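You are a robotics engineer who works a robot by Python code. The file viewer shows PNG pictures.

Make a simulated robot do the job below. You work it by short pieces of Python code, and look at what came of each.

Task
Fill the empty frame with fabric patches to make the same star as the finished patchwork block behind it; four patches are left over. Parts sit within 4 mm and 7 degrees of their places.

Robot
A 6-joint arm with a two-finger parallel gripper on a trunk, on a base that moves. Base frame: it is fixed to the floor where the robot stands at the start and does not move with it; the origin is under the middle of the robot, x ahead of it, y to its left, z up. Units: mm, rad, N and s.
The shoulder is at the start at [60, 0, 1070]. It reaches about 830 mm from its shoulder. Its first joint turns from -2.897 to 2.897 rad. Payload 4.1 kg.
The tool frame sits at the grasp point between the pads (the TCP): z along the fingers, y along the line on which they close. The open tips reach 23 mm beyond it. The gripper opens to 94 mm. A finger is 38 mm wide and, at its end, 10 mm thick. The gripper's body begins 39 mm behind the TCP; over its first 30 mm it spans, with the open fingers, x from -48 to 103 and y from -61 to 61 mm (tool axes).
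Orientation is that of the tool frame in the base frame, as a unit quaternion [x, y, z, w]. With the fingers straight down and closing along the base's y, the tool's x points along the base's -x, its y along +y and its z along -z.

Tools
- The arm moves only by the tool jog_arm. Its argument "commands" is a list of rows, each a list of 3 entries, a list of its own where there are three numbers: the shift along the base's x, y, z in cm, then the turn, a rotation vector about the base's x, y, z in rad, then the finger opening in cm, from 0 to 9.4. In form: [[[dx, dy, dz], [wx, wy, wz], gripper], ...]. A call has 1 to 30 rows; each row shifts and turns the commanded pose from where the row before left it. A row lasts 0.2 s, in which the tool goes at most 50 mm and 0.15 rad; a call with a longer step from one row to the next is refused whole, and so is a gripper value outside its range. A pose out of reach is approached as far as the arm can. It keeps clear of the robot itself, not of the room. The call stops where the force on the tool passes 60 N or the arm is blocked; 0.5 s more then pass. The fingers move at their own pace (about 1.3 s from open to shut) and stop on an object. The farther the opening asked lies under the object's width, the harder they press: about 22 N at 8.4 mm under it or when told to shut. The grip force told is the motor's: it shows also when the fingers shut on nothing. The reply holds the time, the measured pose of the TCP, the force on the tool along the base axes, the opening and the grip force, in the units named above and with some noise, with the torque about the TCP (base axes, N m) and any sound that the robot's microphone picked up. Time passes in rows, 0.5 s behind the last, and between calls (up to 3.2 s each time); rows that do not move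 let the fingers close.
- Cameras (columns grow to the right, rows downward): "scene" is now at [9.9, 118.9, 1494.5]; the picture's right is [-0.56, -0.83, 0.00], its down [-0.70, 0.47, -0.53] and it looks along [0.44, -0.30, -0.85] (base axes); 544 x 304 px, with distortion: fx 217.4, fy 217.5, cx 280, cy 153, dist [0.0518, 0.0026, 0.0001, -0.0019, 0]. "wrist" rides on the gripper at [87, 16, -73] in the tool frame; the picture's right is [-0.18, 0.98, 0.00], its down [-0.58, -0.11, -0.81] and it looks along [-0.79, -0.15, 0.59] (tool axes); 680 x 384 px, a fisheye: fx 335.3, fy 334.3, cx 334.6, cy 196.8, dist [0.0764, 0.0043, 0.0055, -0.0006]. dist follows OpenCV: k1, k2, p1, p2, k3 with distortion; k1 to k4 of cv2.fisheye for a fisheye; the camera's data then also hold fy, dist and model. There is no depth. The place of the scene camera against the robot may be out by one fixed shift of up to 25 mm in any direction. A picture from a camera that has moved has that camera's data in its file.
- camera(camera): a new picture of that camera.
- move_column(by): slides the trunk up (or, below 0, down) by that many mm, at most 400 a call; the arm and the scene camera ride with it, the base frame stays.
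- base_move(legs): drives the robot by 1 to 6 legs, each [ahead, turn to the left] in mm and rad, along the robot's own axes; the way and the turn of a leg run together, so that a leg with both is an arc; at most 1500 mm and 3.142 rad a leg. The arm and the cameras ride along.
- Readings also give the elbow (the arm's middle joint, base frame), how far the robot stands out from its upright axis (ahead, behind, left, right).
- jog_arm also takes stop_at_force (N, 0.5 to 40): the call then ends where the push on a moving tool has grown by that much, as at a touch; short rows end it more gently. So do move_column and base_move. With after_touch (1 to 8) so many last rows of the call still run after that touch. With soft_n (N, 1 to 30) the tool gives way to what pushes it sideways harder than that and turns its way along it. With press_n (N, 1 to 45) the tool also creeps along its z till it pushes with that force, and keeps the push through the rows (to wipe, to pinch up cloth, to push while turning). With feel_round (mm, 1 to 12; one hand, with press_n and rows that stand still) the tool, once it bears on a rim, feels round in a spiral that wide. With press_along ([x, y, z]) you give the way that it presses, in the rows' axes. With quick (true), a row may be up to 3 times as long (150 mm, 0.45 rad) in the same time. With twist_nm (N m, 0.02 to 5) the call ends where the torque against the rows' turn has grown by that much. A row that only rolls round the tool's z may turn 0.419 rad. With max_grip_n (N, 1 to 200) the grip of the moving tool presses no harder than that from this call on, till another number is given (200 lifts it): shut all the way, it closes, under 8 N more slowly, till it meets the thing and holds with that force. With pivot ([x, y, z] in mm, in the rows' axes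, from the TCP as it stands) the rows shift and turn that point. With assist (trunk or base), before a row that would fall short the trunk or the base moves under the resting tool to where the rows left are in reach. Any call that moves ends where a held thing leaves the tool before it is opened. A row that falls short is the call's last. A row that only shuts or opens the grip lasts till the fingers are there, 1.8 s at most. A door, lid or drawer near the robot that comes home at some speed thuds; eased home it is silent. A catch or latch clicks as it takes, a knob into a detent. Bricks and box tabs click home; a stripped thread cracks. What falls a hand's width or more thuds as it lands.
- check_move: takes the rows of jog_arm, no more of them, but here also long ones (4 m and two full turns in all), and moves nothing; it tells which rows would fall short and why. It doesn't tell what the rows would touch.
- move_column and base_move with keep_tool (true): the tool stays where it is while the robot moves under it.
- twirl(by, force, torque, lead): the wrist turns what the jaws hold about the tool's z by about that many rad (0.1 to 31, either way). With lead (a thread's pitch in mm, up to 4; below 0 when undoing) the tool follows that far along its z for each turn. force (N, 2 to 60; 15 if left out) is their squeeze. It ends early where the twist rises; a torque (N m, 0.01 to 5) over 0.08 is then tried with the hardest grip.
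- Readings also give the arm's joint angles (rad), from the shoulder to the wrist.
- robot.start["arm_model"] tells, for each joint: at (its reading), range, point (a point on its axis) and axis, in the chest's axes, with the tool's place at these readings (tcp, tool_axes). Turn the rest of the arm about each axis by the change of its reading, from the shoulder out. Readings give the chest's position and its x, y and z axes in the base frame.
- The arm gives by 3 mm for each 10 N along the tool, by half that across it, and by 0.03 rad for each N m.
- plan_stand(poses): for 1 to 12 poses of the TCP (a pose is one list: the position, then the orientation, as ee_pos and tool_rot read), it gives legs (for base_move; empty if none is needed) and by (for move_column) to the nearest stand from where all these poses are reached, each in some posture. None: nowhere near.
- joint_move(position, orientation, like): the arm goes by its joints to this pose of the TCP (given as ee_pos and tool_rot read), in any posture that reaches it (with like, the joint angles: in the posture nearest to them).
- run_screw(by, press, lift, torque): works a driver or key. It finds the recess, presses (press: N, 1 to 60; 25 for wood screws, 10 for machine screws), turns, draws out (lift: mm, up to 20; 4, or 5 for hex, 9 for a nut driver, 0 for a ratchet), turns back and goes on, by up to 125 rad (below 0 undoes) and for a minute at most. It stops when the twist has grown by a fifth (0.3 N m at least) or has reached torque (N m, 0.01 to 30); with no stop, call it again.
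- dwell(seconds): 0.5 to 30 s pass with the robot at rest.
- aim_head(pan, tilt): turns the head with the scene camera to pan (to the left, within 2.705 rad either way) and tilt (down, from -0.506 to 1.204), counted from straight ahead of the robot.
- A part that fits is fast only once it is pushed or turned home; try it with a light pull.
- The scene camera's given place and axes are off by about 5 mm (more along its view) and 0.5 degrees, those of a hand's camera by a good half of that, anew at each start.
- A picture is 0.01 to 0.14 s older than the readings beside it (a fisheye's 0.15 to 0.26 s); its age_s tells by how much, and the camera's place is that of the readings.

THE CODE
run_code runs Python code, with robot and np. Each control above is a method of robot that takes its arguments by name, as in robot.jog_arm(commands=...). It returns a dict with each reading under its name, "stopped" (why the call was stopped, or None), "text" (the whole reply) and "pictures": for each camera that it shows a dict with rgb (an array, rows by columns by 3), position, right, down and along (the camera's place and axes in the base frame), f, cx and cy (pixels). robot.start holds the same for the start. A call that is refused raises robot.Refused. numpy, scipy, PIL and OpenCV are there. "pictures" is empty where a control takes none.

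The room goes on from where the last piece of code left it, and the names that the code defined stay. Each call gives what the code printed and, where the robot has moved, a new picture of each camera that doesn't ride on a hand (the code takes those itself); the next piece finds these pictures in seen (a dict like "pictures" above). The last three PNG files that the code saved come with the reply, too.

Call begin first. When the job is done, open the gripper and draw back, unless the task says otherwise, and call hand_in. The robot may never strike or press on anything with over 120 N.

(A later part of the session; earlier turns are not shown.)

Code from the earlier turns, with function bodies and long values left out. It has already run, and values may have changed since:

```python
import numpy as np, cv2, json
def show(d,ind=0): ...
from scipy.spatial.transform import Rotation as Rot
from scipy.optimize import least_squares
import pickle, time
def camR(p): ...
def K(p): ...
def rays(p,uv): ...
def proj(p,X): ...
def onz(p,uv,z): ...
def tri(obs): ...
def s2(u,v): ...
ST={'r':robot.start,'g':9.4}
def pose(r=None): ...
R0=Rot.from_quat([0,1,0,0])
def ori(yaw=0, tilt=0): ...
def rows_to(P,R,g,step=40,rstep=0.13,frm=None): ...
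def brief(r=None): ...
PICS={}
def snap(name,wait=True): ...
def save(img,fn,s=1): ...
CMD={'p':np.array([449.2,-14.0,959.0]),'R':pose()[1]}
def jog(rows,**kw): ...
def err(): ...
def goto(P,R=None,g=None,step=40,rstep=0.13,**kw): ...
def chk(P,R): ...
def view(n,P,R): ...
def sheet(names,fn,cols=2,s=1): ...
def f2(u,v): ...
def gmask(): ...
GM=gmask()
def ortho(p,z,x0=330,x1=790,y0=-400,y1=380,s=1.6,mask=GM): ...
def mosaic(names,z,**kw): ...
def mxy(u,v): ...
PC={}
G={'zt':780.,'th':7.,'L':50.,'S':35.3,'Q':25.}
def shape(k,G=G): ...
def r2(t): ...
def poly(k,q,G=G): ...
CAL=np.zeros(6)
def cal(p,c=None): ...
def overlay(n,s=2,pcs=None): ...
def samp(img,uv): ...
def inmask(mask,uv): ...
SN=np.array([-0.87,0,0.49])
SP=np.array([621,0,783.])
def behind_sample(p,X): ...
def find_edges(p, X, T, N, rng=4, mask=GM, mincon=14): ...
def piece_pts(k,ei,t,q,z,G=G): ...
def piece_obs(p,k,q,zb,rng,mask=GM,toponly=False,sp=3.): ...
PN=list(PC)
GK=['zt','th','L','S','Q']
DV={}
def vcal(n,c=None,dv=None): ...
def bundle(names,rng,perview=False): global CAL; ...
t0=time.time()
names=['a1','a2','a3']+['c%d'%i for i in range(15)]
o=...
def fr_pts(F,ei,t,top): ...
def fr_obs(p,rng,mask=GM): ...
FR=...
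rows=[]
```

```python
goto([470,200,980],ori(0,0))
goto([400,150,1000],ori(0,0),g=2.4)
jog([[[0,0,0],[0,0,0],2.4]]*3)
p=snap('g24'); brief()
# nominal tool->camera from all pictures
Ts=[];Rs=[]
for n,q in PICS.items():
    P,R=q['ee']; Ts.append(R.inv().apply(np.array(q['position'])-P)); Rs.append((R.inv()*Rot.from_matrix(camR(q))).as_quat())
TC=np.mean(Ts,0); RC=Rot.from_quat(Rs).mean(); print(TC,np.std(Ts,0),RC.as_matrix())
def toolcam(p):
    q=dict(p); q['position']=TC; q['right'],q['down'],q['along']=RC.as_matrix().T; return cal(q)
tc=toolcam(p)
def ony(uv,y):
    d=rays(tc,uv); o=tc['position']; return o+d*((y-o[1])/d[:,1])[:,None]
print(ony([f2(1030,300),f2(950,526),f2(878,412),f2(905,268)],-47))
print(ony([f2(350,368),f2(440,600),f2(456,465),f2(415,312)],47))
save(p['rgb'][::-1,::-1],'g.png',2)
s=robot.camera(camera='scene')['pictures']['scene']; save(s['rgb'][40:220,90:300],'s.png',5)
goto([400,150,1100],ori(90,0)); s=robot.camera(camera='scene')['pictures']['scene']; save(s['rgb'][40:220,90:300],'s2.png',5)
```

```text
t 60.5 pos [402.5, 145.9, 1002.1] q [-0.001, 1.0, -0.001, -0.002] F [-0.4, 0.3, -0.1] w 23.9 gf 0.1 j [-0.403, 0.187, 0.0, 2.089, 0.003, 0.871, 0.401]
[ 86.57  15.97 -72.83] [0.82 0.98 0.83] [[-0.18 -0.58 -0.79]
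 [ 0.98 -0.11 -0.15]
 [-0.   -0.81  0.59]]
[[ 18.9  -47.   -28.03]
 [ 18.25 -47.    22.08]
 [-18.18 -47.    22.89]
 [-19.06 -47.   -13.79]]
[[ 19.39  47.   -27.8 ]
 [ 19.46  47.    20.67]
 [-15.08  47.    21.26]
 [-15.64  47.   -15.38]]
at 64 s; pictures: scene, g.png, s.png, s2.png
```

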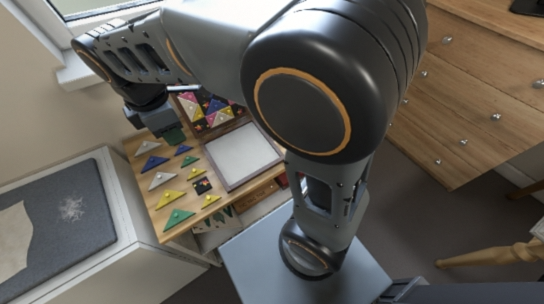

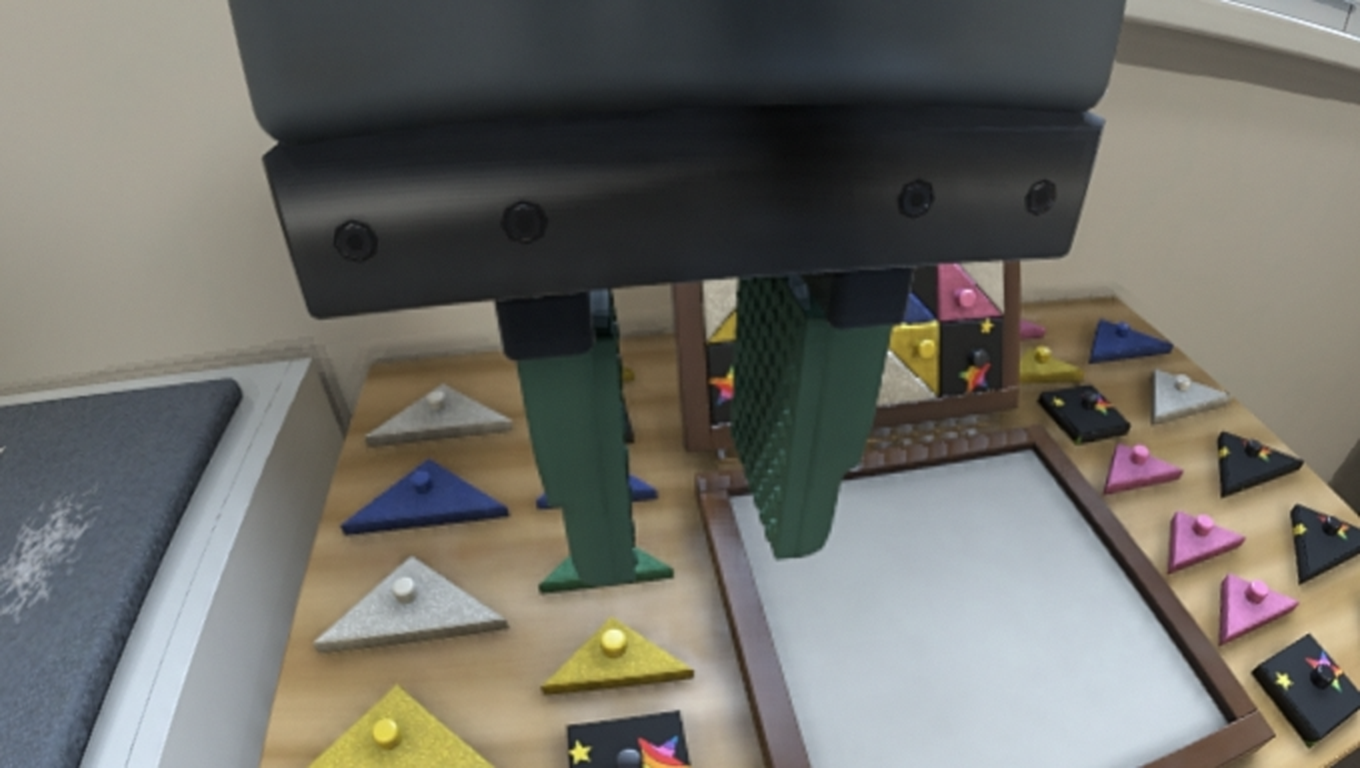

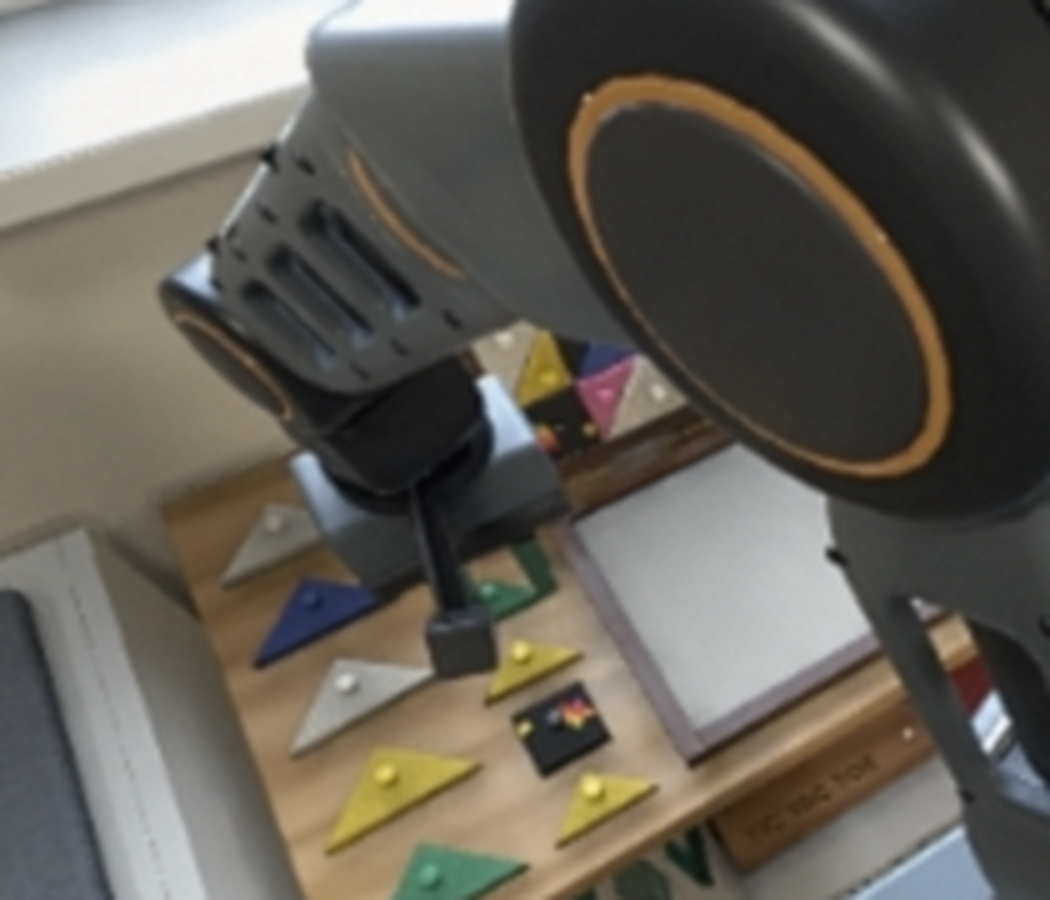

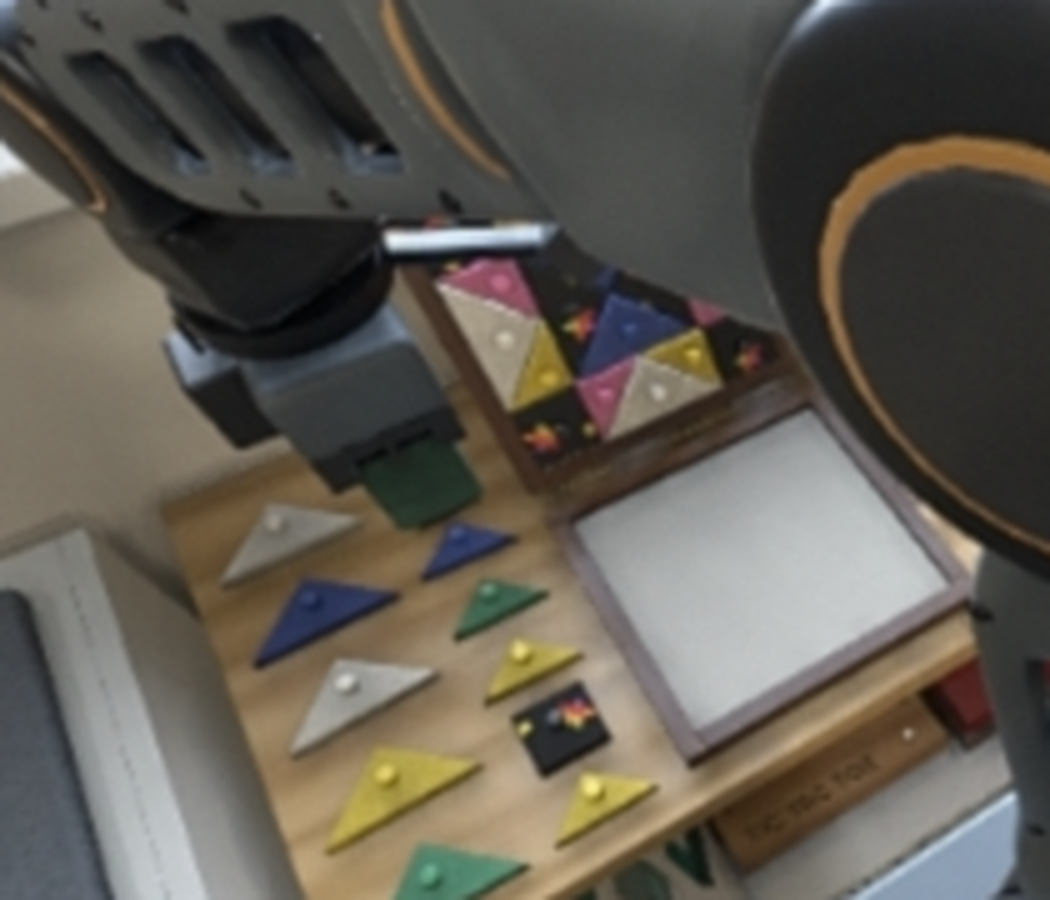

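```python
def onzt(uv,z):
    d=rays(tc,uv); o=tc['position']; return o+d*((z-o[2])/d[:,2])[:,None]
print('rail',onzt([f2(310,316),f2(1072,256)],-39))
def onx(p,uv,x):
    d=rays(p,uv); o=p['position']; return o+d*((x-o[0])/d[:,0])[:,None]
print('rail at x=33',onx(tc,[f2(310,316),f2(1072,256),f2(265,158),f2(1102,120),f2(230,0),f2(1127,0)],33))
print('skirting bottom',onz(vcal('c11'),[f2(1075,370),f2(1145,362)],0),onz(vcal('a3'),[f2(865,445),f2(1200,398)],0))
print('sill top',tri([(vcal('s1'),f2(125,200)),(vcal('s2'),f2(95,170)),(vcal('a0'),(1238/2,680/2))]))
print('sill bot',tri([(vcal('s1'),f2(133,242)),(vcal('s2'),f2(103,213)),(vcal('a0'),(1228/2,637/2))]))
def crop(n,u0,v0,u1,v1,s=4):
    return cv2.resize(PICS[n]['rgb'][::-1,::-1][v0:v1,u0:u1],None,fx=s,fy=s,interpolation=cv2.INTER_CUBIC)
goto([420,100,1100],ori(0,0))
view('w1',[560,250,1000],ori(0,-15)); save(PICS['w1']['rgb'][::-1,::-1],'w1.png',2)
view('w2',[560,250,1020],ori(-60,-10)); save(PICS['w2']['rgb'][::-1,::-1],'w2.png',2)
```

```text
rail [[ 25.43  46.99 -39.  ]
 [ 26.16 -45.42 -39.  ]]
rail at x=33 [[ 33.    43.41 -43.04]
 [ 33.   -38.69 -42.7 ]
 [ 33.    43.14 -58.85]
 [ 33.   -37.59 -58.98]
 [ 33.    42.92 -72.2 ]
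 [ 33.   -37.34 -71.65]]
skirting bottom [[  754.21 -1167.26     0.  ]
 [  750.58 -1369.65     0.  ]] [[  753.14  -702.3      0.  ]
 [  733.33 -1576.81     0.  ]]
sill top (array([ 726.27,  334.46, 1078.93]), [array([0.1, 1.1]), array([-0.8,  1.6]), array([ 0.3, -2.4])])
sill bot (array([ 724.23,  334.03, 1049.84]), [array([-0.4,  0.2]), array([ 0.4, -0.1]), array([ 0., -0.])])
w1 (array([ 1.1, -1.2, -0. ]), array([-0.03,  0.18,  0.23])) [-0.499, 0.611, 0.0, 1.473, -0.166, 0.836, 0.593] [0.6, 0.3, 1069.8]
w2 (array([-1.1, -0.1,  0. ]), array([0.29, 0.17, 0.18])) [-0.518, 0.705, 0.0, 1.241, -0.183, 1.199, 1.628] [0.6, 0.3, 1069.8]
at 71 s; pictures: scene, w1.png, w2.png
```

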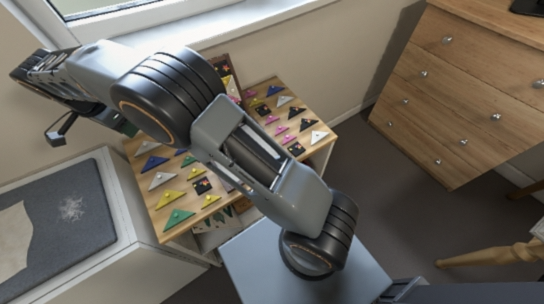

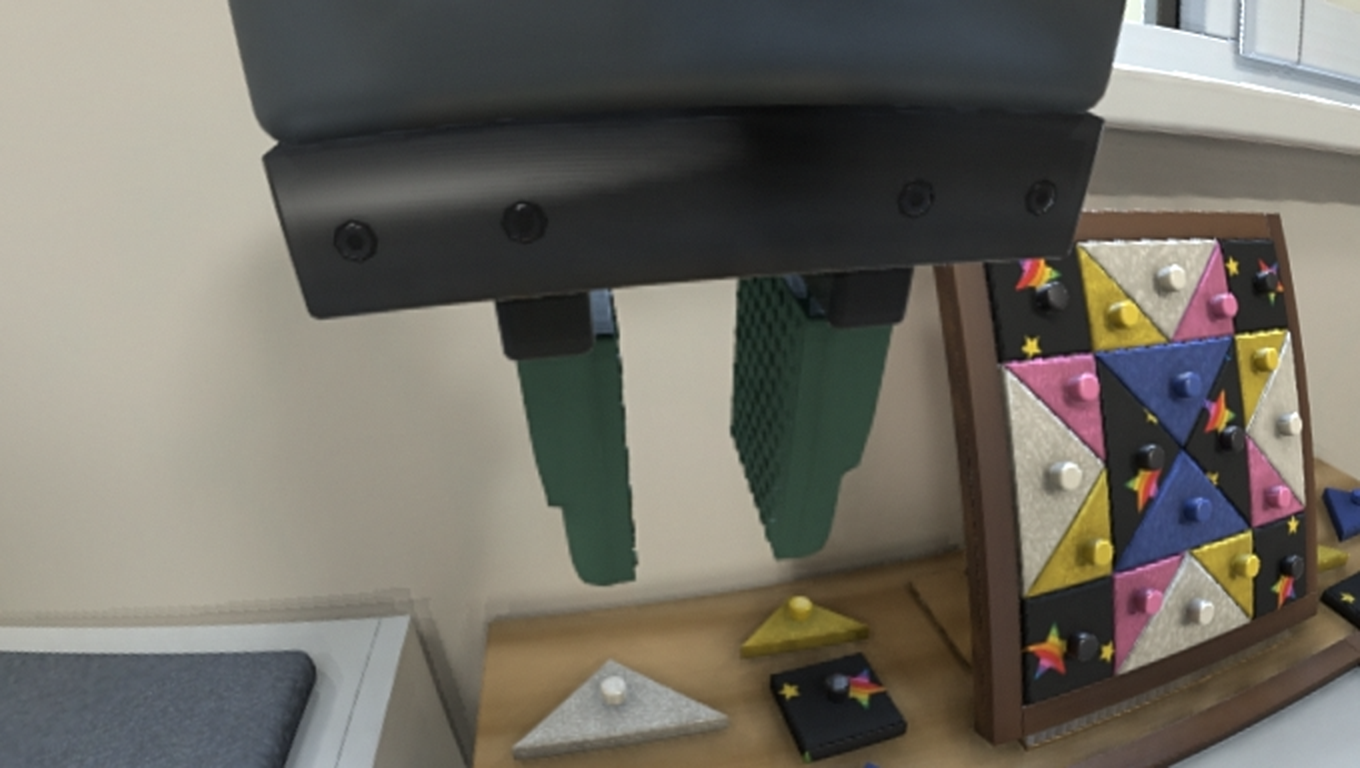

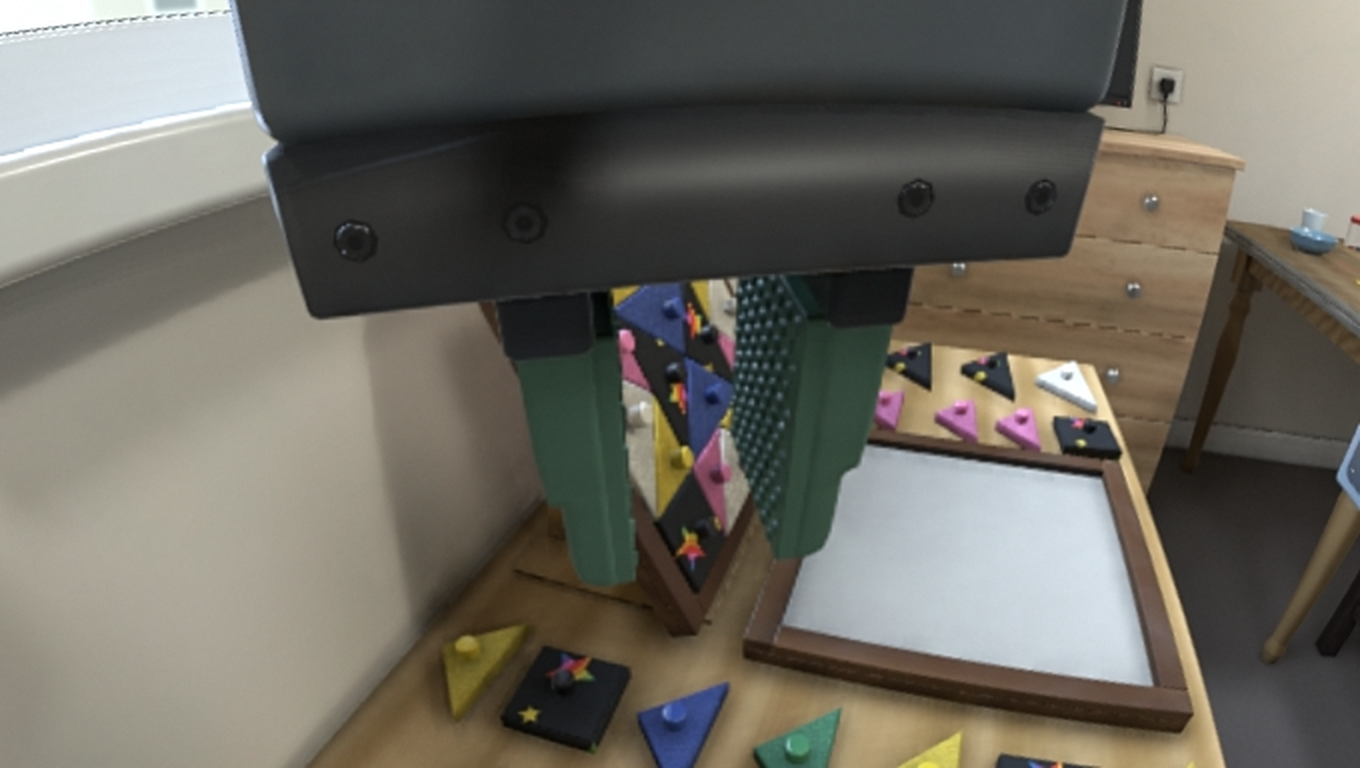

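```python
goto([470,150,1000],ori(0,0))
goto([450,-10,900],ori(0,0)); print(err())
def tpose(p):
    # precise tool pose from a picture's camera data
    R=Rot.from_matrix(camR(p))*RC.inv(); return np.array(p['position'])-R.apply(TC),R
goto([450,-10,840],step=15); print(err())
def fine(P,R=None,tol=0.35,n=6,ztol=0.6,verbose=True,gain=0.8):
    P=np.array(P,float)
    for i in range(n):
        p,q=pose(); e=P-p
        if verbose: print('   e',e,'cmd-P',CMD['p']-P)
        if np.abs(e[:2]).max()<tol and abs(e[2])<ztol: return True
        jog([[(gain*e/10).tolist(),[0,0,0],ST['g']],[[0,0,0],[0,0,0],ST['g']]])
    return False
print(fine([450,-10,840]))
for P in ([452,-10,840],[452,-8,840],[450,-10,835],[450,-10,830]):
    goto(P,step=1.5); print(P,err()); print(fine(P))
```

```text
(array([-1.4,  1. , -1.8]), array([-0.11,  0.23,  0.23]))
(array([-1.4,  0.9, -1.2]), array([-0.23,  0.23,  0.23]))
   e [ 1.4 -0.9  1.2] cmd-P [-0.  0.  0.]
   e [0.5 1.5 0.1] cmd-P [ 1.12 -0.72  0.96]
   e [ 0.2  0.  -1.4] cmd-P [1.52 0.48 1.04]
   e [0.1 0.5 0.2] cmd-P [ 1.68  0.48 -0.08]
   e [0.2 0.5 0.2] cmd-P [1.76 0.88 0.08]
   e [-1.  -0.5  1.1] cmd-P [1.92 1.28 0.24]
False
[452, -10, 840] (array([-1.4,  0.1,  0.2]), array([-0.23,  0.23,  0.23]))
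   e [ 1.4 -0.1 -0.2] cmd-P [0. 0. 0.]
   e [0.7 1.5 1.1] cmd-P [ 1.12 -0.08 -0.16]
   e [ 0.1 -0.2 -0.8] cmd-P [1.68 1.12 0.72]
   e [-0.5  0.2 -0.8] cmd-P [1.76 0.96 0.08]
   e [-0.1 -0.5  0.3] cmd-P [ 1.36  1.12 -0.56]
   e [ 1.8 -0.2  1.4] cmd-P [ 1.28  0.72 -0.32]
False
[452, -8, 840] (array([-1.7,  0.7,  0.2]), array([-0.23,  0.23,  0.23]))
   e [ 1.7 -0.7 -0.2] cmd-P [-0.  0.  0.]
   e [0.7 0.3 1.5] cmd-P [ 1.36 -0.56 -0.16]
   e [-0.1  0.4 -1.2] cmd-P [ 1.92 -0.32  1.04]
   e [-0.3  0.3  0.2] cmd-P [1.84 0.   0.08]
True
[450, -10, 835] (array([-1.4, -0.4, -0.2]), array([-0.23,  0.23,  0.23]))
   e [1.4 0.4 0.2] cmd-P [0. 0. 0.]
   e [ 1.3  0.1 -0.3] cmd-P [1.12 0.32 0.16]
   e [-1.5  0.4  0.4] cmd-P [ 2.16  0.4  -0.08]
   e [-0.3  0.2  0.8] cmd-P [0.96 0.72 0.24]
   e [ 0.3 -1.5 -1.2] cmd-P [0.72 0.88 0.88]
   e [ 0.4  0.8 -0.5] cmd-P [ 0.96 -0.32 -0.08]
False
[450, -10, 830] (array([-2. , -0.8,  0.5]), array([-0.23,  0.23,  0.23]))
   e [ 2.   0.8 -0.5] cmd-P [-0.  0.  0.]
   e [-0.7 -0.3 -0.2] cmd-P [ 1.6   0.64 -0.4 ]
   e [-0.6 -0.3 -0.4] cmd-P [ 1.04  0.4  -0.56]
   e [-0.3  1.2 -0.4] cmd-P [ 0.56  0.16 -0.88]
   e [ 1.6 -0.5  0.6] cmd-P [ 0.32  1.12 -1.2 ]
   e [0.1 1.1 0.3] cmd-P [ 1.6   0.72 -0.72]
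False
at 95 s; pictures: scene
```

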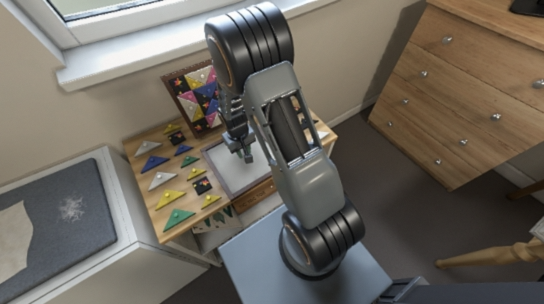

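```python
AM=robot.start['arm_model']
def fk(j):
    T=np.eye(4)
    for a,a0,pt,ax in zip(j,AM['at'],AM['point'],AM['axis']):
        ax=np.array(ax,float)
        if np.linalg.norm(ax)<0.5: continue
        R=Rot.from_rotvec(ax/np.linalg.norm(ax)*(a-a0)).as_matrix(); M=np.eye(4); M[:3,:3]=R; M[:3,3]=pt-R@np.array(pt); T=T@M
    return T[:3,:3]@AM['tcp']+T[:3,3]+[0.6,0.2,1069.8]
def gmask_w(w):
    m=np.ones((384,680),np.uint8); tc=toolcam(PICS['g24'])
    cv2.fillPoly(m,[np.array([f2(*q) for q in [(222,0),(255,150),(303,325),(700,292),(1082,266),(1112,120),(1135,0)]]).round().astype(np.int32)],0)
    for sg in (1,-1):
        pts=[(x,sg*(w/2+y),z) for x in(-20,20.5) for y,z in [(-0.8,23.5),(9.5,23.5),(11.5,15),(15,0),(17,-20),(19,-40),(-0.8,-40)]]
        cv2.fillConvexPoly(m,cv2.convexHull(proj(tc,pts).round().astype(np.int32)),0)
    return cv2.erode(m,np.ones((3,3),np.uint8))
def shifted(p,dv):
    # dv: shift and turn about the TCP
    c=p['tcp']; R=Rot.from_rotvec(dv[3:]).as_matrix(); q=dict(p)
    q['position']=c+R@(p['position']-c)+dv[:3]; q['right'],q['down'],q['along']=(R@camR(p)).T; return q
def snap(name,wait=True):
    if wait: ST['r']=robot.dwell(seconds=0.5)
    p=robot.camera(camera='wrist')['pictures']['wrist']; p['ee']=pose(); p['width']=ST['r']['width']; p['j']=ST['r']['joint angles']
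    p['tcp'],p['tR']=tpose(p); PICS[name]=p; return p
def localize(p0,mask,pcs,rngs=(6,3,2),usefr=True,sp=0.8,sr=0.002):
    p=cal(p0); p['fl']=p0['rgb'].astype(np.float32); dv=np.zeros(6)
    for rng in rngs:
        q=shifted(p,dv); X=[];M=[];N=[]
        if usefr:
            o=fr_obs(q,rng,mask)
            if len(o['t']): X.append(fr_pts(FR,o['ei'],o['t'],o['top'])[0]); M.append(o['m']); N.append(o['n'])
        for nm in pcs:
            d=PC[nm]; o=piece_obs(q,d['k'],d['q'],G['zt'],rng,mask)
            if o: X.append(piece_pts(d['k'],o['ei'],o['t'],d['q'],G['zt']+G['th']*o['top'])); M.append(o['m']); N.append(o['n'])
        X,M,N=map(np.vstack,(X,M,N))
        dv=irls(lambda v:((proj(shifted(p,v),X)-M)*N).sum(1),dv,np.array([1/sp]*3+[1/sr]*3),rng/5)
    return dv,len(X)
def irls(f,x,pw,sc,x0=None,n=8):
    x=np.array(x,float); x0=np.zeros(len(x)) if x0 is None else x0
    r0=f(x); J=np.array([(f(x+1e-4*e)-r0)/1e-4 for e in np.eye(len(x))]).T
    for it in range(n):
        r_=f(x); w=1/(1+(r_/sc)**2); H=(J.T*w)@J+np.diag(pw**2); x=x-np.linalg.solve(H,(J.T*w)@r_+pw**2*(x-x0))
    ST['res']=f(x); ST['H']=H; return x
M24=gmask_w(24); D=[]
for i,d in enumerate([(0,0,0),(0.5,0,0),(0.5,0,0),(0.5,0,0),(0,0.5,0),(0,0.5,0),(0,0.5,0),(0,0,-0.5),(0,0,-0.5),(0,0,-0.5),(-0.5,0,0),(-.5,0,0),(-.5,0,0),(0,-.5,0),(0,-.5,0),(0,-.5,0)]):
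    r=jog([[(np.array(d)/10).tolist(),[0,0,0],2.4]]); t=r['clock']; p=snap('t'); dv,n=localize(p,M24,PN)
    print(d,'cmd',CMD['p']-[450,-10,830],'ee',np.array(ST['r']['ee_pos'])-[450,-10,830],'cam',p['tcp']-[450,-10,830],'fk',fk(p['j'])-[450,-10,830],'vis',p['tcp']+dv[:3]-[450,-10,830],np.degrees(dv[3:]),n,t)
save((p['rgb']*(0.6+0.4*M24[...,None])).astype(np.uint8)[::-1,::-1],'g.png',2)
```

```text
(0, 0, 0) cmd [ 1.68  1.6  -0.48] ee [-1.5  1.1  0.3] cam [-0.46  1.52  0.1 ] fk [ 0.08  1.46 -0.58] vis [-0.44  0.85 -0.97] [-0.    0.05  0.06] 412 94.8
(0.5, 0, 0) cmd [ 2.18  1.6  -0.48] ee [-1.6  1.1  0.3] cam [-0.47  1.53  0.1 ] fk [ 0.08  1.46 -0.58] vis [-0.44  0.84 -0.98] [-0.    0.06  0.07] 409 95.6
(0.5, 0, 0) cmd [ 2.68  1.6  -0.48] ee [ 1.1  2.5 -0.2] cam [ 1.89  1.98 -0.37] fk [ 2.23  1.41 -0.32] vis [ 1.11  1.24 -1.07] [0.03 0.   0.05] 414 96.6
(0.5, 0, 0) cmd [ 3.18  1.6  -0.48] ee [ 1.1  2.5 -0.2] cam [ 1.9   1.98 -0.36] fk [ 2.23  1.41 -0.32] vis [ 1.08  1.22 -1.01] [ 0.04 -0.    0.05] 417 97.4
(0, 0.5, 0) cmd [ 3.18  2.1  -0.48] ee [ 1.8  1.6 -0.3] cam [ 1.26  2.39 -0.19] fk [ 2.14  2.98 -0.54] vis [ 1.59  2.06 -1.1 ] [ 0.04 -0.02  0.11] 419 98.4
(0, 0.5, 0) cmd [ 3.18  2.6  -0.48] ee [ 1.8  1.6 -0.3] cam [ 1.26  2.38 -0.18] fk [ 2.14  2.98 -0.54] vis [ 1.61  2.03 -1.07] [ 0.05 -0.02  0.12] 416 99.2
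(0, 0.5, 0) cmd [ 3.18  3.1  -0.48] ee [ 1.8  1.6 -0.3] cam [ 1.26  2.39 -0.18] fk [ 2.14  2.98 -0.54] vis [ 1.61  2.06 -1.08] [ 0.04 -0.02  0.11] 422 100.0
(0, 0, -0.5) cmd [ 3.18  3.1  -0.98] ee [ 1.8  1.6 -0.3] cam [ 1.26  2.39 -0.18] fk [ 2.14  2.98 -0.54] vis [ 1.62  2.06 -1.07] [ 0.04 -0.02  0.11] 423 100.8
(0, 0, -0.5) cmd [ 3.18  3.1  -1.48] ee [ 1.4  2.1 -1.7] cam [ 2.23  2.52 -1.61] fk [ 2.64  2.97 -1.76] vis [ 1.61  2.07 -2.26] [0.04 0.06 0.05] 411 101.8
(0, 0, -0.5) cmd [ 3.18  3.1  -1.98] ee [ 1.4  2.1 -1.6] cam [ 2.23  2.52 -1.61] fk [ 2.64  2.97 -1.76] vis [ 1.6   2.09 -2.17] [0.03 0.06 0.05] 417 102.6
(-0.5, 0, 0) cmd [ 2.68  3.1  -1.98] ee [ 1.4  2.1 -1.6] cam [ 2.23  2.52 -1.61] fk [ 2.64  2.97 -1.76] vis [ 1.59  2.09 -2.19] [0.03 0.06 0.04] 412 103.4
(-0.5, 0, 0) cmd [ 2.18  3.1  -1.98] ee [ 0.8  3.1 -1.5] cam [ 0.9   1.8  -1.86] fk [ 1.59  2.99 -2.28] vis [ 0.98  1.95 -2.69] [0.06 0.01 0.07] 407 104.7
(-0.5, 0, 0) cmd [ 1.68  3.1  -1.98] ee [ 0.7  3.1 -1.5] cam [ 0.89  1.79 -1.87] fk [ 1.59  2.99 -2.28] vis [ 0.96  1.9  -2.72] [0.07 0.01 0.08] 401 105.5
(0, -0.5, 0) cmd [ 1.68  2.6  -1.98] ee [ 0.7  3.1 -1.5] cam [ 0.89  1.8  -1.87] fk [ 1.59  2.99 -2.28] vis [ 0.97  1.94 -2.71] [0.07 0.01 0.07] 401 106.3
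(0, -0.5, 0) cmd [ 1.68  2.1  -1.98] ee [ 1.9  1.8 -2.9] cam [ 1.06 -0.02 -2.88] fk [ 2.02  1.42 -2.11] vis [ 1.18  0.64 -2.83] [-0.    0.04  0.12] 410 107.3
(0, -0.5, 0) cmd [ 1.68  1.6  -1.98] ee [ 1.9  1.8 -2.9] cam [ 1.07 -0.02 -2.77] fk [ 2.02  1.42 -2.11] vis [ 1.19  0.64 -2.81] [0.01 0.06 0.12] 408 108.1
at 109 s; pictures: scene, g.png
```

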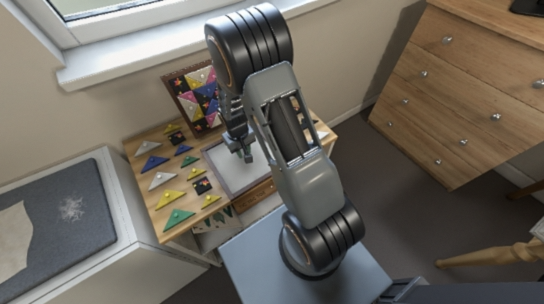

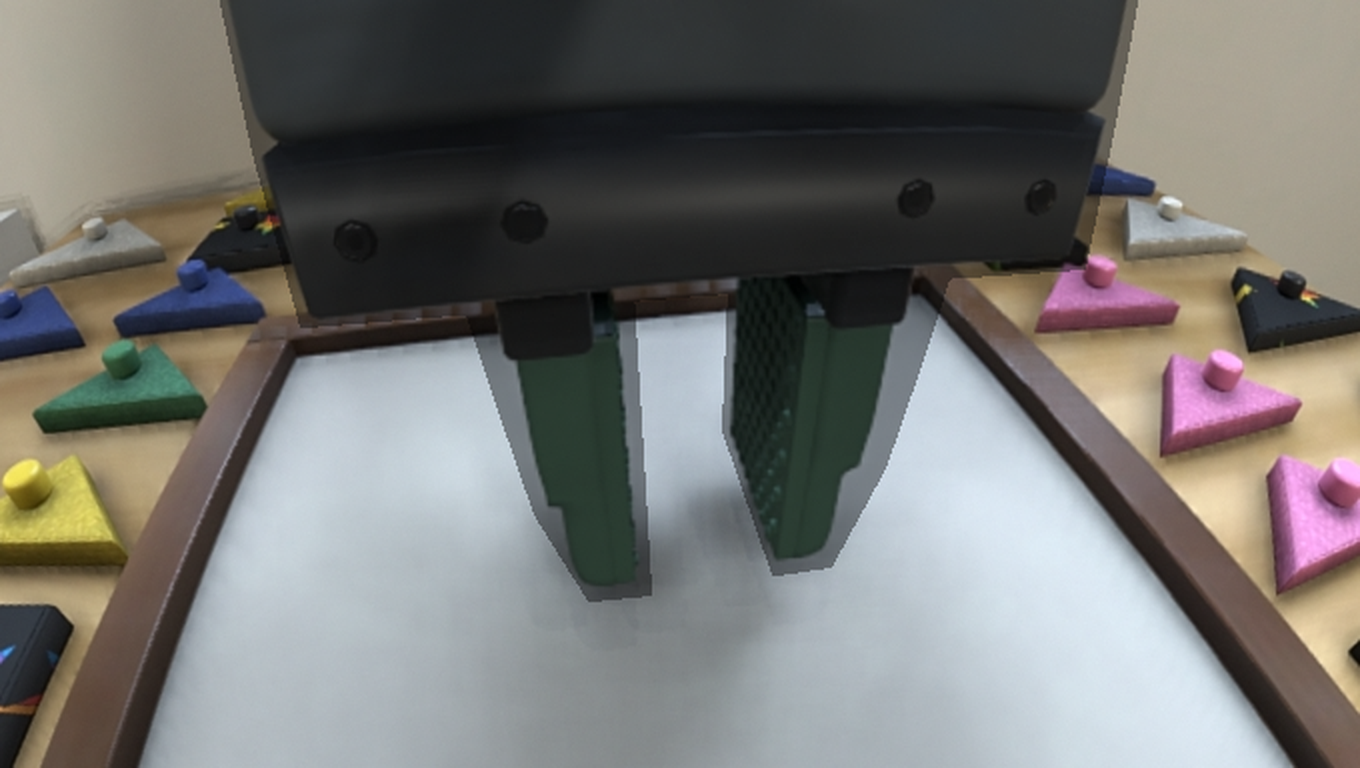

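```python
CMD['p']=CMD['p']+np.array([-1.2,-0.5,-0.2])   # my bookkeeping offset, from the pictures
goto([450,-10,818],step=5)
for i in range(12):
    r=jog([[[0,0,-0.08],[0,0,0],2.4]]); p=snap('t'); dv,n=localize(p,M24,PN); F=ST['r']['contact_force']
    print('cmd',CMD['p'],'vis',p['tcp']+dv[:3],'ee',ST['r']['ee_pos'],F,ST['r']['wrist_torque'])
    if F[2]>3: break
save(p['rgb'][::-1,::-1],'g.png',2)
goto([450,-10,860],step=15)
```

```text
cmd [450.  -10.  817.2] vis [450.41  -8.5  817.53] ee [450.0, -8.6, 817.8] [-0.5, 0.0, 0.3] [0.04, -0.02, 0.02]
cmd [450.  -10.  816.4] vis [449.83  -9.32 817.45] ee [449.3, -8.7, 817.9] [-0.3, -0.2, 0.7] [0.02, 0.02, -0.01]
cmd [450.  -10.  815.6] vis [449.73 -10.21 815.84] ee [449.5, -9.6, 816.6] [-0.1, 0.2, 0.5] [0.0, -0.02, 0.0]
cmd [450.  -10.  814.8] vis [450.38  -9.35 814.8 ] ee [451.4, -8.8, 815.6] [-0.6, 0.5, -0.5] [0.02, 0.01, 0.01]
cmd [450. -10. 814.] vis [450.31  -9.36 814.41] ee [451.3, -8.9, 815.2] [0.0, -0.5, 3.7] [0.05, 0.0, 0.0]
at 116 s; pictures: scene, g.png
```

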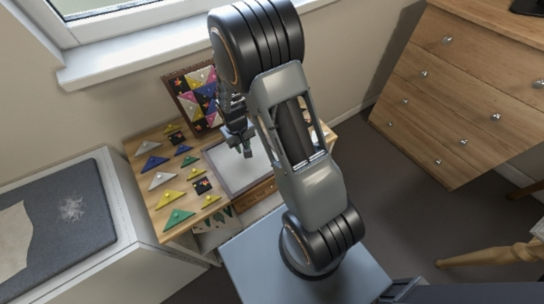

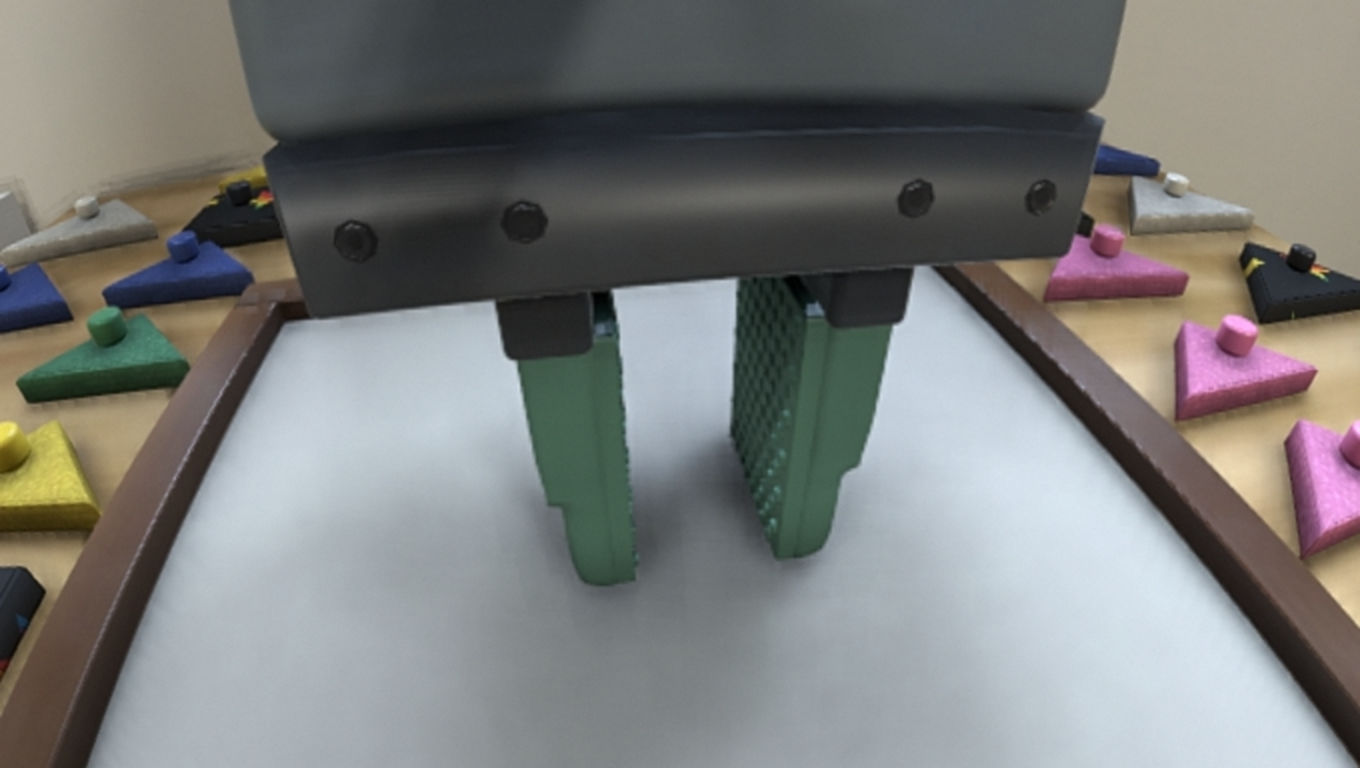

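```python
TIP=24.5; KH=10.; KR=6.
def knob_loc(k): return np.array([{'Q':0,'L':G['L']*(2**.5-1-1/3),'S':G['S']*(2**.5-1-1/3)}[k],0])
def knob(k,q): return q[:2]+r2(q[2])@knob_loc(k)
for d in PC.values(): d['z']=G['zt']; d['state']='loose'
FO=np.array([121.,121.])
def rect(x0,x1,y0,y1): return np.array([[x1,y1],[x0,y1],[x0,y0],[x1,y0]])@r2(FR[2]).T+FR[:2]
OCT=np.c_[np.cos(np.arange(8)*np.pi/4),np.sin(np.arange(8)*np.pi/4)]
def prisms(pcs,frame=True):
    L=[]
    for d in pcs:
        L.append((poly(d['k'],d['q']),d['z'],d['z']+G['th'])); L.append((knob(d['k'],d['q'])+OCT*7.5,d['z']+G['th'],d['z']+G['th']+KH+1))
    if frame:
        a,b=FO; c,e=FR[3:5]
        for r_ in [(c,a,-b,b),(-a,-c,-b,b),(-a,a,e,b),(-a,a,-b,-e)]: L.append((rect(*r_),G['zt'],FR[6]))
    return L
def occluded(o,X,PR,tmin=1.0):
    D=o-X; Ln=np.linalg.norm(D,axis=1); D=D/Ln[:,None]; occ=np.zeros(len(X),bool)
    for P,z0,z1 in PR:
        T=np.roll(P,-1,0)-P; N=np.c_[T[:,1],-T[:,0]]/np.linalg.norm(T,axis=1)[:,None]
        A=np.vstack([np.c_[N,np.zeros(len(P))],[0,0,1],[0,0,-1]]); b=np.r_[(N*P).sum(1),z1,-z0]-0.02
        num=b-X@A.T; den=D@A.T; den=np.where(np.abs(den)<1e-9,1e-9,den); t=num/den
        lo=np.where(den<0,t,-1e9).max(1); hi=np.where(den>0,t,1e9).min(1)
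        occ|=hi>np.maximum(lo,tmin)
    return occ
def find_first(p,X,T,N,rng,mask,mincon=14):
    if 'fl' not in p: p['fl']=p['rgb'].astype(np.float32)
    uv=proj(p,X); t=proj(p,X+T*0.5)-uv; t/=np.linalg.norm(t,axis=1)[:,None]
    n=np.c_[-t[:,1],t[:,0]]; n*=np.sign(((proj(p,X+N*0.5)-uv)*n).sum(1))[:,None]
    s=np.arange(-rng-1.5,rng+1.51,0.25); pr=0
    for o in (-1.5,-0.5,0.5,1.5): pr=pr+samp(p['fl'],uv[:,None]+n[:,None]*s[None,:,None]+o*t[:,None])/4
    lum=pr.mean(-1,keepdims=True); f=np.concatenate([(pr-lum)*1.6,lum],-1)
    g=np.linalg.norm(f[:,6:]-f[:,:-6],axis=-1); sc=s[3:-3]
    pk=(g[:,1:-1]>=g[:,:-2])&(g[:,1:-1]>=g[:,2:])&(g[:,1:-1]>np.maximum(0.55*g.max(1,keepdims=True),mincon))
    i=np.clip(pk.argmax(1)+1,2,len(sc)-3); ar=np.arange(len(X))
    a,b,c=g[ar,i-2],g[ar,i],g[ar,i+2]; off=sc[i]+np.clip(0.5*(a-c)/(a-2*b+c-1e-6),-1,1)*0.5
    ok=pk.any(1)&(np.abs(off)<rng)&inmask(mask,uv+n*2)&inmask(mask,uv-n*2)
    return ok,uv+n*off[:,None],n
def poly_samples(P,sp,end):
    n=len(P); ei=[];t=[]
    for i in range(n):
        L=np.linalg.norm(P[(i+1)%n]-P[i]); tt=np.arange(end,L-end+.1,sp)/L; ei+=[i]*len(tt); t+=list(tt)
    ei=np.array(ei); t=np.array(t); T=P[(ei+1)%n]-P[ei]; X=P[ei]+T*t[:,None]; T=T/np.linalg.norm(T,axis=1)[:,None]
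    return ei,t,X,np.c_[T,0*t],np.c_[T[:,1],-T[:,0],0*t]
def pobs(p,d,rng,mask,PR,sp=2.,maxd=330):
    ei,t,X,T,N=poly_samples(poly(d['k'],d['q']),sp,4); o=np.array(p['position'])
    X=np.c_[X,np.full(len(t),d['z']+G['th'])]
    if np.linalg.norm(X[0]-o)>maxd+60 or not inmask(mask,proj(p,X)).any(): return None
    top=((o-X)*N).sum(1)<0; Xb=X.copy(); Xb[:,2]=d['z']
    # a near edge: its foot if that is seen, else its upper edge (not for black cloth)
    footseen=~top&~occluded(o,Xb+N*1.5,PR)
    use=top|footseen|(not d.get('black',False)); top=~footseen; X[~top,2]=d['z']
    use&=~occluded(o,X+N*0.05+[0,0,0.05],PR)&~behind_sample(p,X)&(np.linalg.norm(X-o,axis=1)<maxd)
    use&=~occluded(o,X-N*1.0+np.where(top,0.1,0)[:,None]*[0,0,1],PR)|~top
    if use.sum()<4: return None
    ei,t,top,X,T,N=[a[use] for a in (ei,t,top,X,T,N)]
    ok,m,nn=(find_first if d.get('state')=='placed' else find_edges)(p,X,T,N,rng,mask)
    if ok.sum()<4: return None
    return dict(ei=ei[ok],t=t[ok],top=top[ok],m=m[ok],n=nn[ok])
def ppts(d,o,q=None,z=None): return piece_pts(d['k'],o['ei'],o['t'],d['q'] if q is None else q,(d['z'] if z is None else z)+G['th']*o['top'])
for n in PC: PC[n]['black']=n[0] in 'KD'
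def fobs(p,rng,mask,PR,outer=True,inner=True):
    o=np.array(p['position']); out=[]
    if inner:
        ei,t,X,T,N=poly_samples(rect(-FR[3],FR[3],-FR[4],FR[4]),3,6); X=np.c_[X,np.full(len(t),FR[5])]
        top=((o-X)*N).sum(1)>0; X[top,2]=FR[6]
        # the floor must be seen just inside the edge
        Q=X-N*2.5; Q=o+(Q-o)*((FR[5]+0.1-o[2])/(Q[:,2]-o[2]))[:,None]
        use=~occluded(o,Q,PR)&~occluded(o,X-N*0.1+[0,0,.1],PR)
        if use.any():
            ok,m,nn=find_edges(p,X[use],T[use],N[use],rng,mask,40); out.append((X[use][ok],m[ok],nn[ok]))
    if outer:
        ei,t,X,T,N=poly_samples(rect(-FO[0],FO[0],-FO[1],FO[1]),3,6); X=np.c_[X,np.full(len(t),G['zt'])]
        top=((o-X)*N).sum(1)<0; X[top,2]=FR[6]
        use=top&~occluded(o,X+N*0.1+[0,0,.1],PR)
        if use.any():
            ok,m,nn=find_edges(p,X[use],T[use],N[use],rng,mask,22); out.append((X[use][ok],m[ok],nn[ok]))
    return out
# outer size of the frame
for rng in (5,3):
    rr={i:[] for i in range(4)}
    for n in names:
        p=vcal(n)
        for X,m,nn in fobs(p,rng,GM,prisms(PC.values()),inner=False):
            Y=onz(p,m,FR[6])[:,:2]-FR[:2]; Xl=X[:,:2]-FR[:2]
            for y,x in zip(Y,Xl):
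                a=int(abs(x[1])>abs(x[0])); rr[2*a+(x[a]<0)].append(y[a])
    print({i:(np.median(v).round(2),np.std(v).round(2),len(v)) for i,v in rr.items()})
    FO=np.array([(np.median(rr[0])-np.median(rr[1]))/2,(np.median(rr[2])-np.median(rr[3]))/2])
print(FO)
```

```text
{0: (np.float64(120.03), np.float64(0.44), 105), 1: (np.float64(-120.51), np.float64(0.29), 307), 2: (np.float64(120.39), np.float64(0.95), 217), 3: (np.float64(-120.22), np.float64(2.22), 597)}
{0: (np.float64(120.08), np.float64(0.44), 107), 1: (np.float64(-120.51), np.float64(0.28), 312), 2: (np.float64(120.37), np.float64(0.44), 216), 3: (np.float64(-120.22), np.float64(0.94), 585)}
[120.29 120.29]
at 116 s; pictures: none, as the robot has not moved
```

```python
MK={}
def mask_for(w):
    k=int(round(w))
    if k>88: return GM
    if k not in MK: MK[k]=gmask_w(k)
    return MK[k]
HELD={}
def held_world(tcp,R):
    if not HELD: return []
    h=HELD['h']; Rz=R*R0.inv(); c=tcp+Rz.apply([h['q'][0],h['q'][1],h['z']]); v=Rz.apply([np.cos(h['q'][2]),np.sin(h['q'][2]),0])
    return [dict(h,q=np.array([c[0],c[1],np.arctan2(v[1],v[0])]),z=c[2])]
def world(): return [d for n,d in PC.items() if d['state']!='held']
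def loc(p0,rngs=(7,4,2.5,2),skip=(),sp=1.0,sr=0.0025,wplaced=1):
    mask=mask_for(p0['width']); p=cal(p0); p['fl']=p0['rgb'].astype(np.float32); dv=np.zeros(6)
    for rng in rngs:
        q=shifted(p,dv); PR=prisms(world()+held_world(p0['tcp']+dv[:3],p0['tR']))
        L=fobs(q,rng,mask,PR); nf=sum(len(l[0]) for l in L)
        for nm,d in PC.items():
            if d['state']=='held' or nm in skip or (d['state']=='placed' and (rng>4 or not wplaced)): continue
            o=pobs(q,d,rng,mask,PR)
            if o: L.append((ppts(d,o),o['m'],o['n']))
        X,M,N=[np.vstack([l[i] for l in L]) for i in range(3)]
        dv=irls(lambda v:((proj(shifted(p,v),X)-M)*N).sum(1),dv,np.array([1/sp]*3+[1/sr]*3),rng/5)
    q=shifted(p,dv); q['tcp']=p0['tcp']+dv[:3]; q['tR']=Rot.from_rotvec(dv[3:])*p0['tR']; q['mask']=mask
    q['info']='n %d/%d res %.2f sd %s dv %s'%(nf,len(X),np.median(np.abs(ST['res'])),np.sqrt(np.diag(np.linalg.inv(ST['H'])))[:3],np.r_[dv[:3],np.degrees(dv[3:])]); q['M']=M
    p0['loc']=q; return q
def fit_piece(views,d,PR,rngs=(4,2.5,2),fitz=False,others=None):
    d=dict(d); x=np.r_[d['q'],d['z']]; xi=x.copy()
    for rng in rngs:
        d['q']=x[:3]; d['z']=x[3]; P2=PR+prisms([d],False)
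        OB=[(p,pobs(p,d,rng,p['mask'],P2,sp=1.5)) for p in views]; OB=[(p,o) for p,o in OB if o]
        if not OB: return d,0,9,np.ones(4)*9
        x=irls(lambda v:np.concatenate([((proj(p,ppts(d,o,v[:3],v[3]))-o['m'])*o['n']).sum(1) for p,o in OB]),x,np.array([1/3,1/3,1/0.1,1/2 if fitz else 1e3]),rng/4,x0=xi)
    d['q']=x[:3]; d['z']=x[3]; d['M']=[o['m'] for p,o in OB]
    return d,len(ST['res']),np.median(np.abs(ST['res'])),np.sqrt(np.diag(np.linalg.inv(ST['H'])))
def handcam(p0):
    q=dict(p0); q['position']=R0.apply(TC); q['right'],q['down'],q['along']=(R0*RC).as_matrix().T; q=cal(q); q['mask']=mask_for(p0['width']); return q
def draw(q,extra=(),s=2,pts=True):
    im=cv2.resize(q['rgb'],None,fx=s,fy=s,interpolation=cv2.INTER_CUBIC)
    def line(P,z,col):
        X=np.vstack([np.linspace(P[i],P[(i+1)%len(P)],10) for i in range(len(P))]); uv=proj(q,np.c_[X,np.full(len(X),z)])
        if np.abs(uv).max()<1500: cv2.polylines(im,[(((uv+.5)*s-.5)*16).astype(np.int32)],True,col,1,cv2.LINE_AA,4)
    for d in extra: line(poly(d['k'],d['q']),d['z']+G['th'],(255,0,0))
    if pts and 'M' in q:
        for m in q['M']: cv2.circle(im,tuple((((m+.5)*s-.5)*16).astype(int).tolist()),16,(0,255,255),-1,cv2.LINE_AA,4)
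    return im[::-1,::-1]
def yaw_of(R): 
    v=(R*R0.inv()).apply([1,0,0]); return np.degrees(np.arctan2(v[1],v[0]))
def wrap(a): return (a+180)%360-180
def travel(P,psi,g=None,tilt=0,step=40):
    # level move with the yaw taken the unwrapped way
    g=ST['g'] if g is None else g; p=CMD['p'].copy(); R=CMD['R']; y0=yaw_of(R); P=np.array(P,float)
    t0=np.degrees((Rot.from_euler('z',-y0,degrees=True)*R*R0.inv()).as_rotvec()[1])
    n=int(max(1,np.ceil(np.linalg.norm(P-p)/step),np.ceil(np.hypot(psi-y0,tilt-t0)/8))); rows=[]
    for i in range(1,n+1):
        R2=ori(y0+(psi-y0)*i/n,t0+(tilt-t0)*i/n); rows.append([((P-p)/n/10).tolist(),(R2*R.inv()).as_rotvec().tolist(),g]); R=R2
    while rows:
        t=robot.check_move(commands=rows[:30])['text']
        if 'every row is in reach' not in t: raise RuntimeError(t)
        r=jog(rows[:30]); rows=rows[30:]
        if r['stopped']: raise RuntimeError(r['stopped'])
def shift(d,w=(0,0,0),step=4,g=None,**kw):
    g=ST['g'] if g is None else g; d=np.array(d,float); n=int(max(1,np.ceil(np.linalg.norm(d)/step)))
    r=jog([[(d/n/10).tolist(),(np.array(w)/n).tolist(),g]]*n,**kw)
    if r['stopped'] and not kw: raise RuntimeError(r['stopped'])
    return r
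ZG=G['zt']+G['th']+TIP+1.2
def hover_pick(nm,psi,off=0):
    d=PC[nm]; k=knob(d['k'],d['q'])-r2(np.radians(psi))@[off,0]
    travel([k[0],k[1],865],psi,g=2.6); travel([k[0],k[1],830],psi,step=12)
    q=loc(snap('h_'+nm)); print(q['info'])
    d2,n,res,sd=fit_piece([q],d,prisms([e for e in world() if e is not d])); print(nm,'moved',d2['q']-d['q'],n,res,sd)
    k=knob(d2['k'],d2['q'])-r2(np.radians(psi))@[off,0]; e=np.r_[k,830]-q['tcp']; print('err',e,'rot',np.degrees((ori(psi)*q['tR'].inv()).as_rotvec()))
    return q,d2,e
q,d2,e=hover_pick('K4',0); save(draw(q,[d2]),'g.png')
```

```text
n 42/276 res 0.18 sd [0.15 0.26 0.28] dv [-0.58  0.51  0.07  0.05 -0.01 -0.08]
K4 moved [-0.09  1.26 -0.  ] 69 0.09647027921242976 [0.08 0.12 0.01 0.  ]
err [-0.78  1.43 -0.3 ] rot [-0.02 -0.09 -0.08]
at 119 s; pictures: scene, g.png
```

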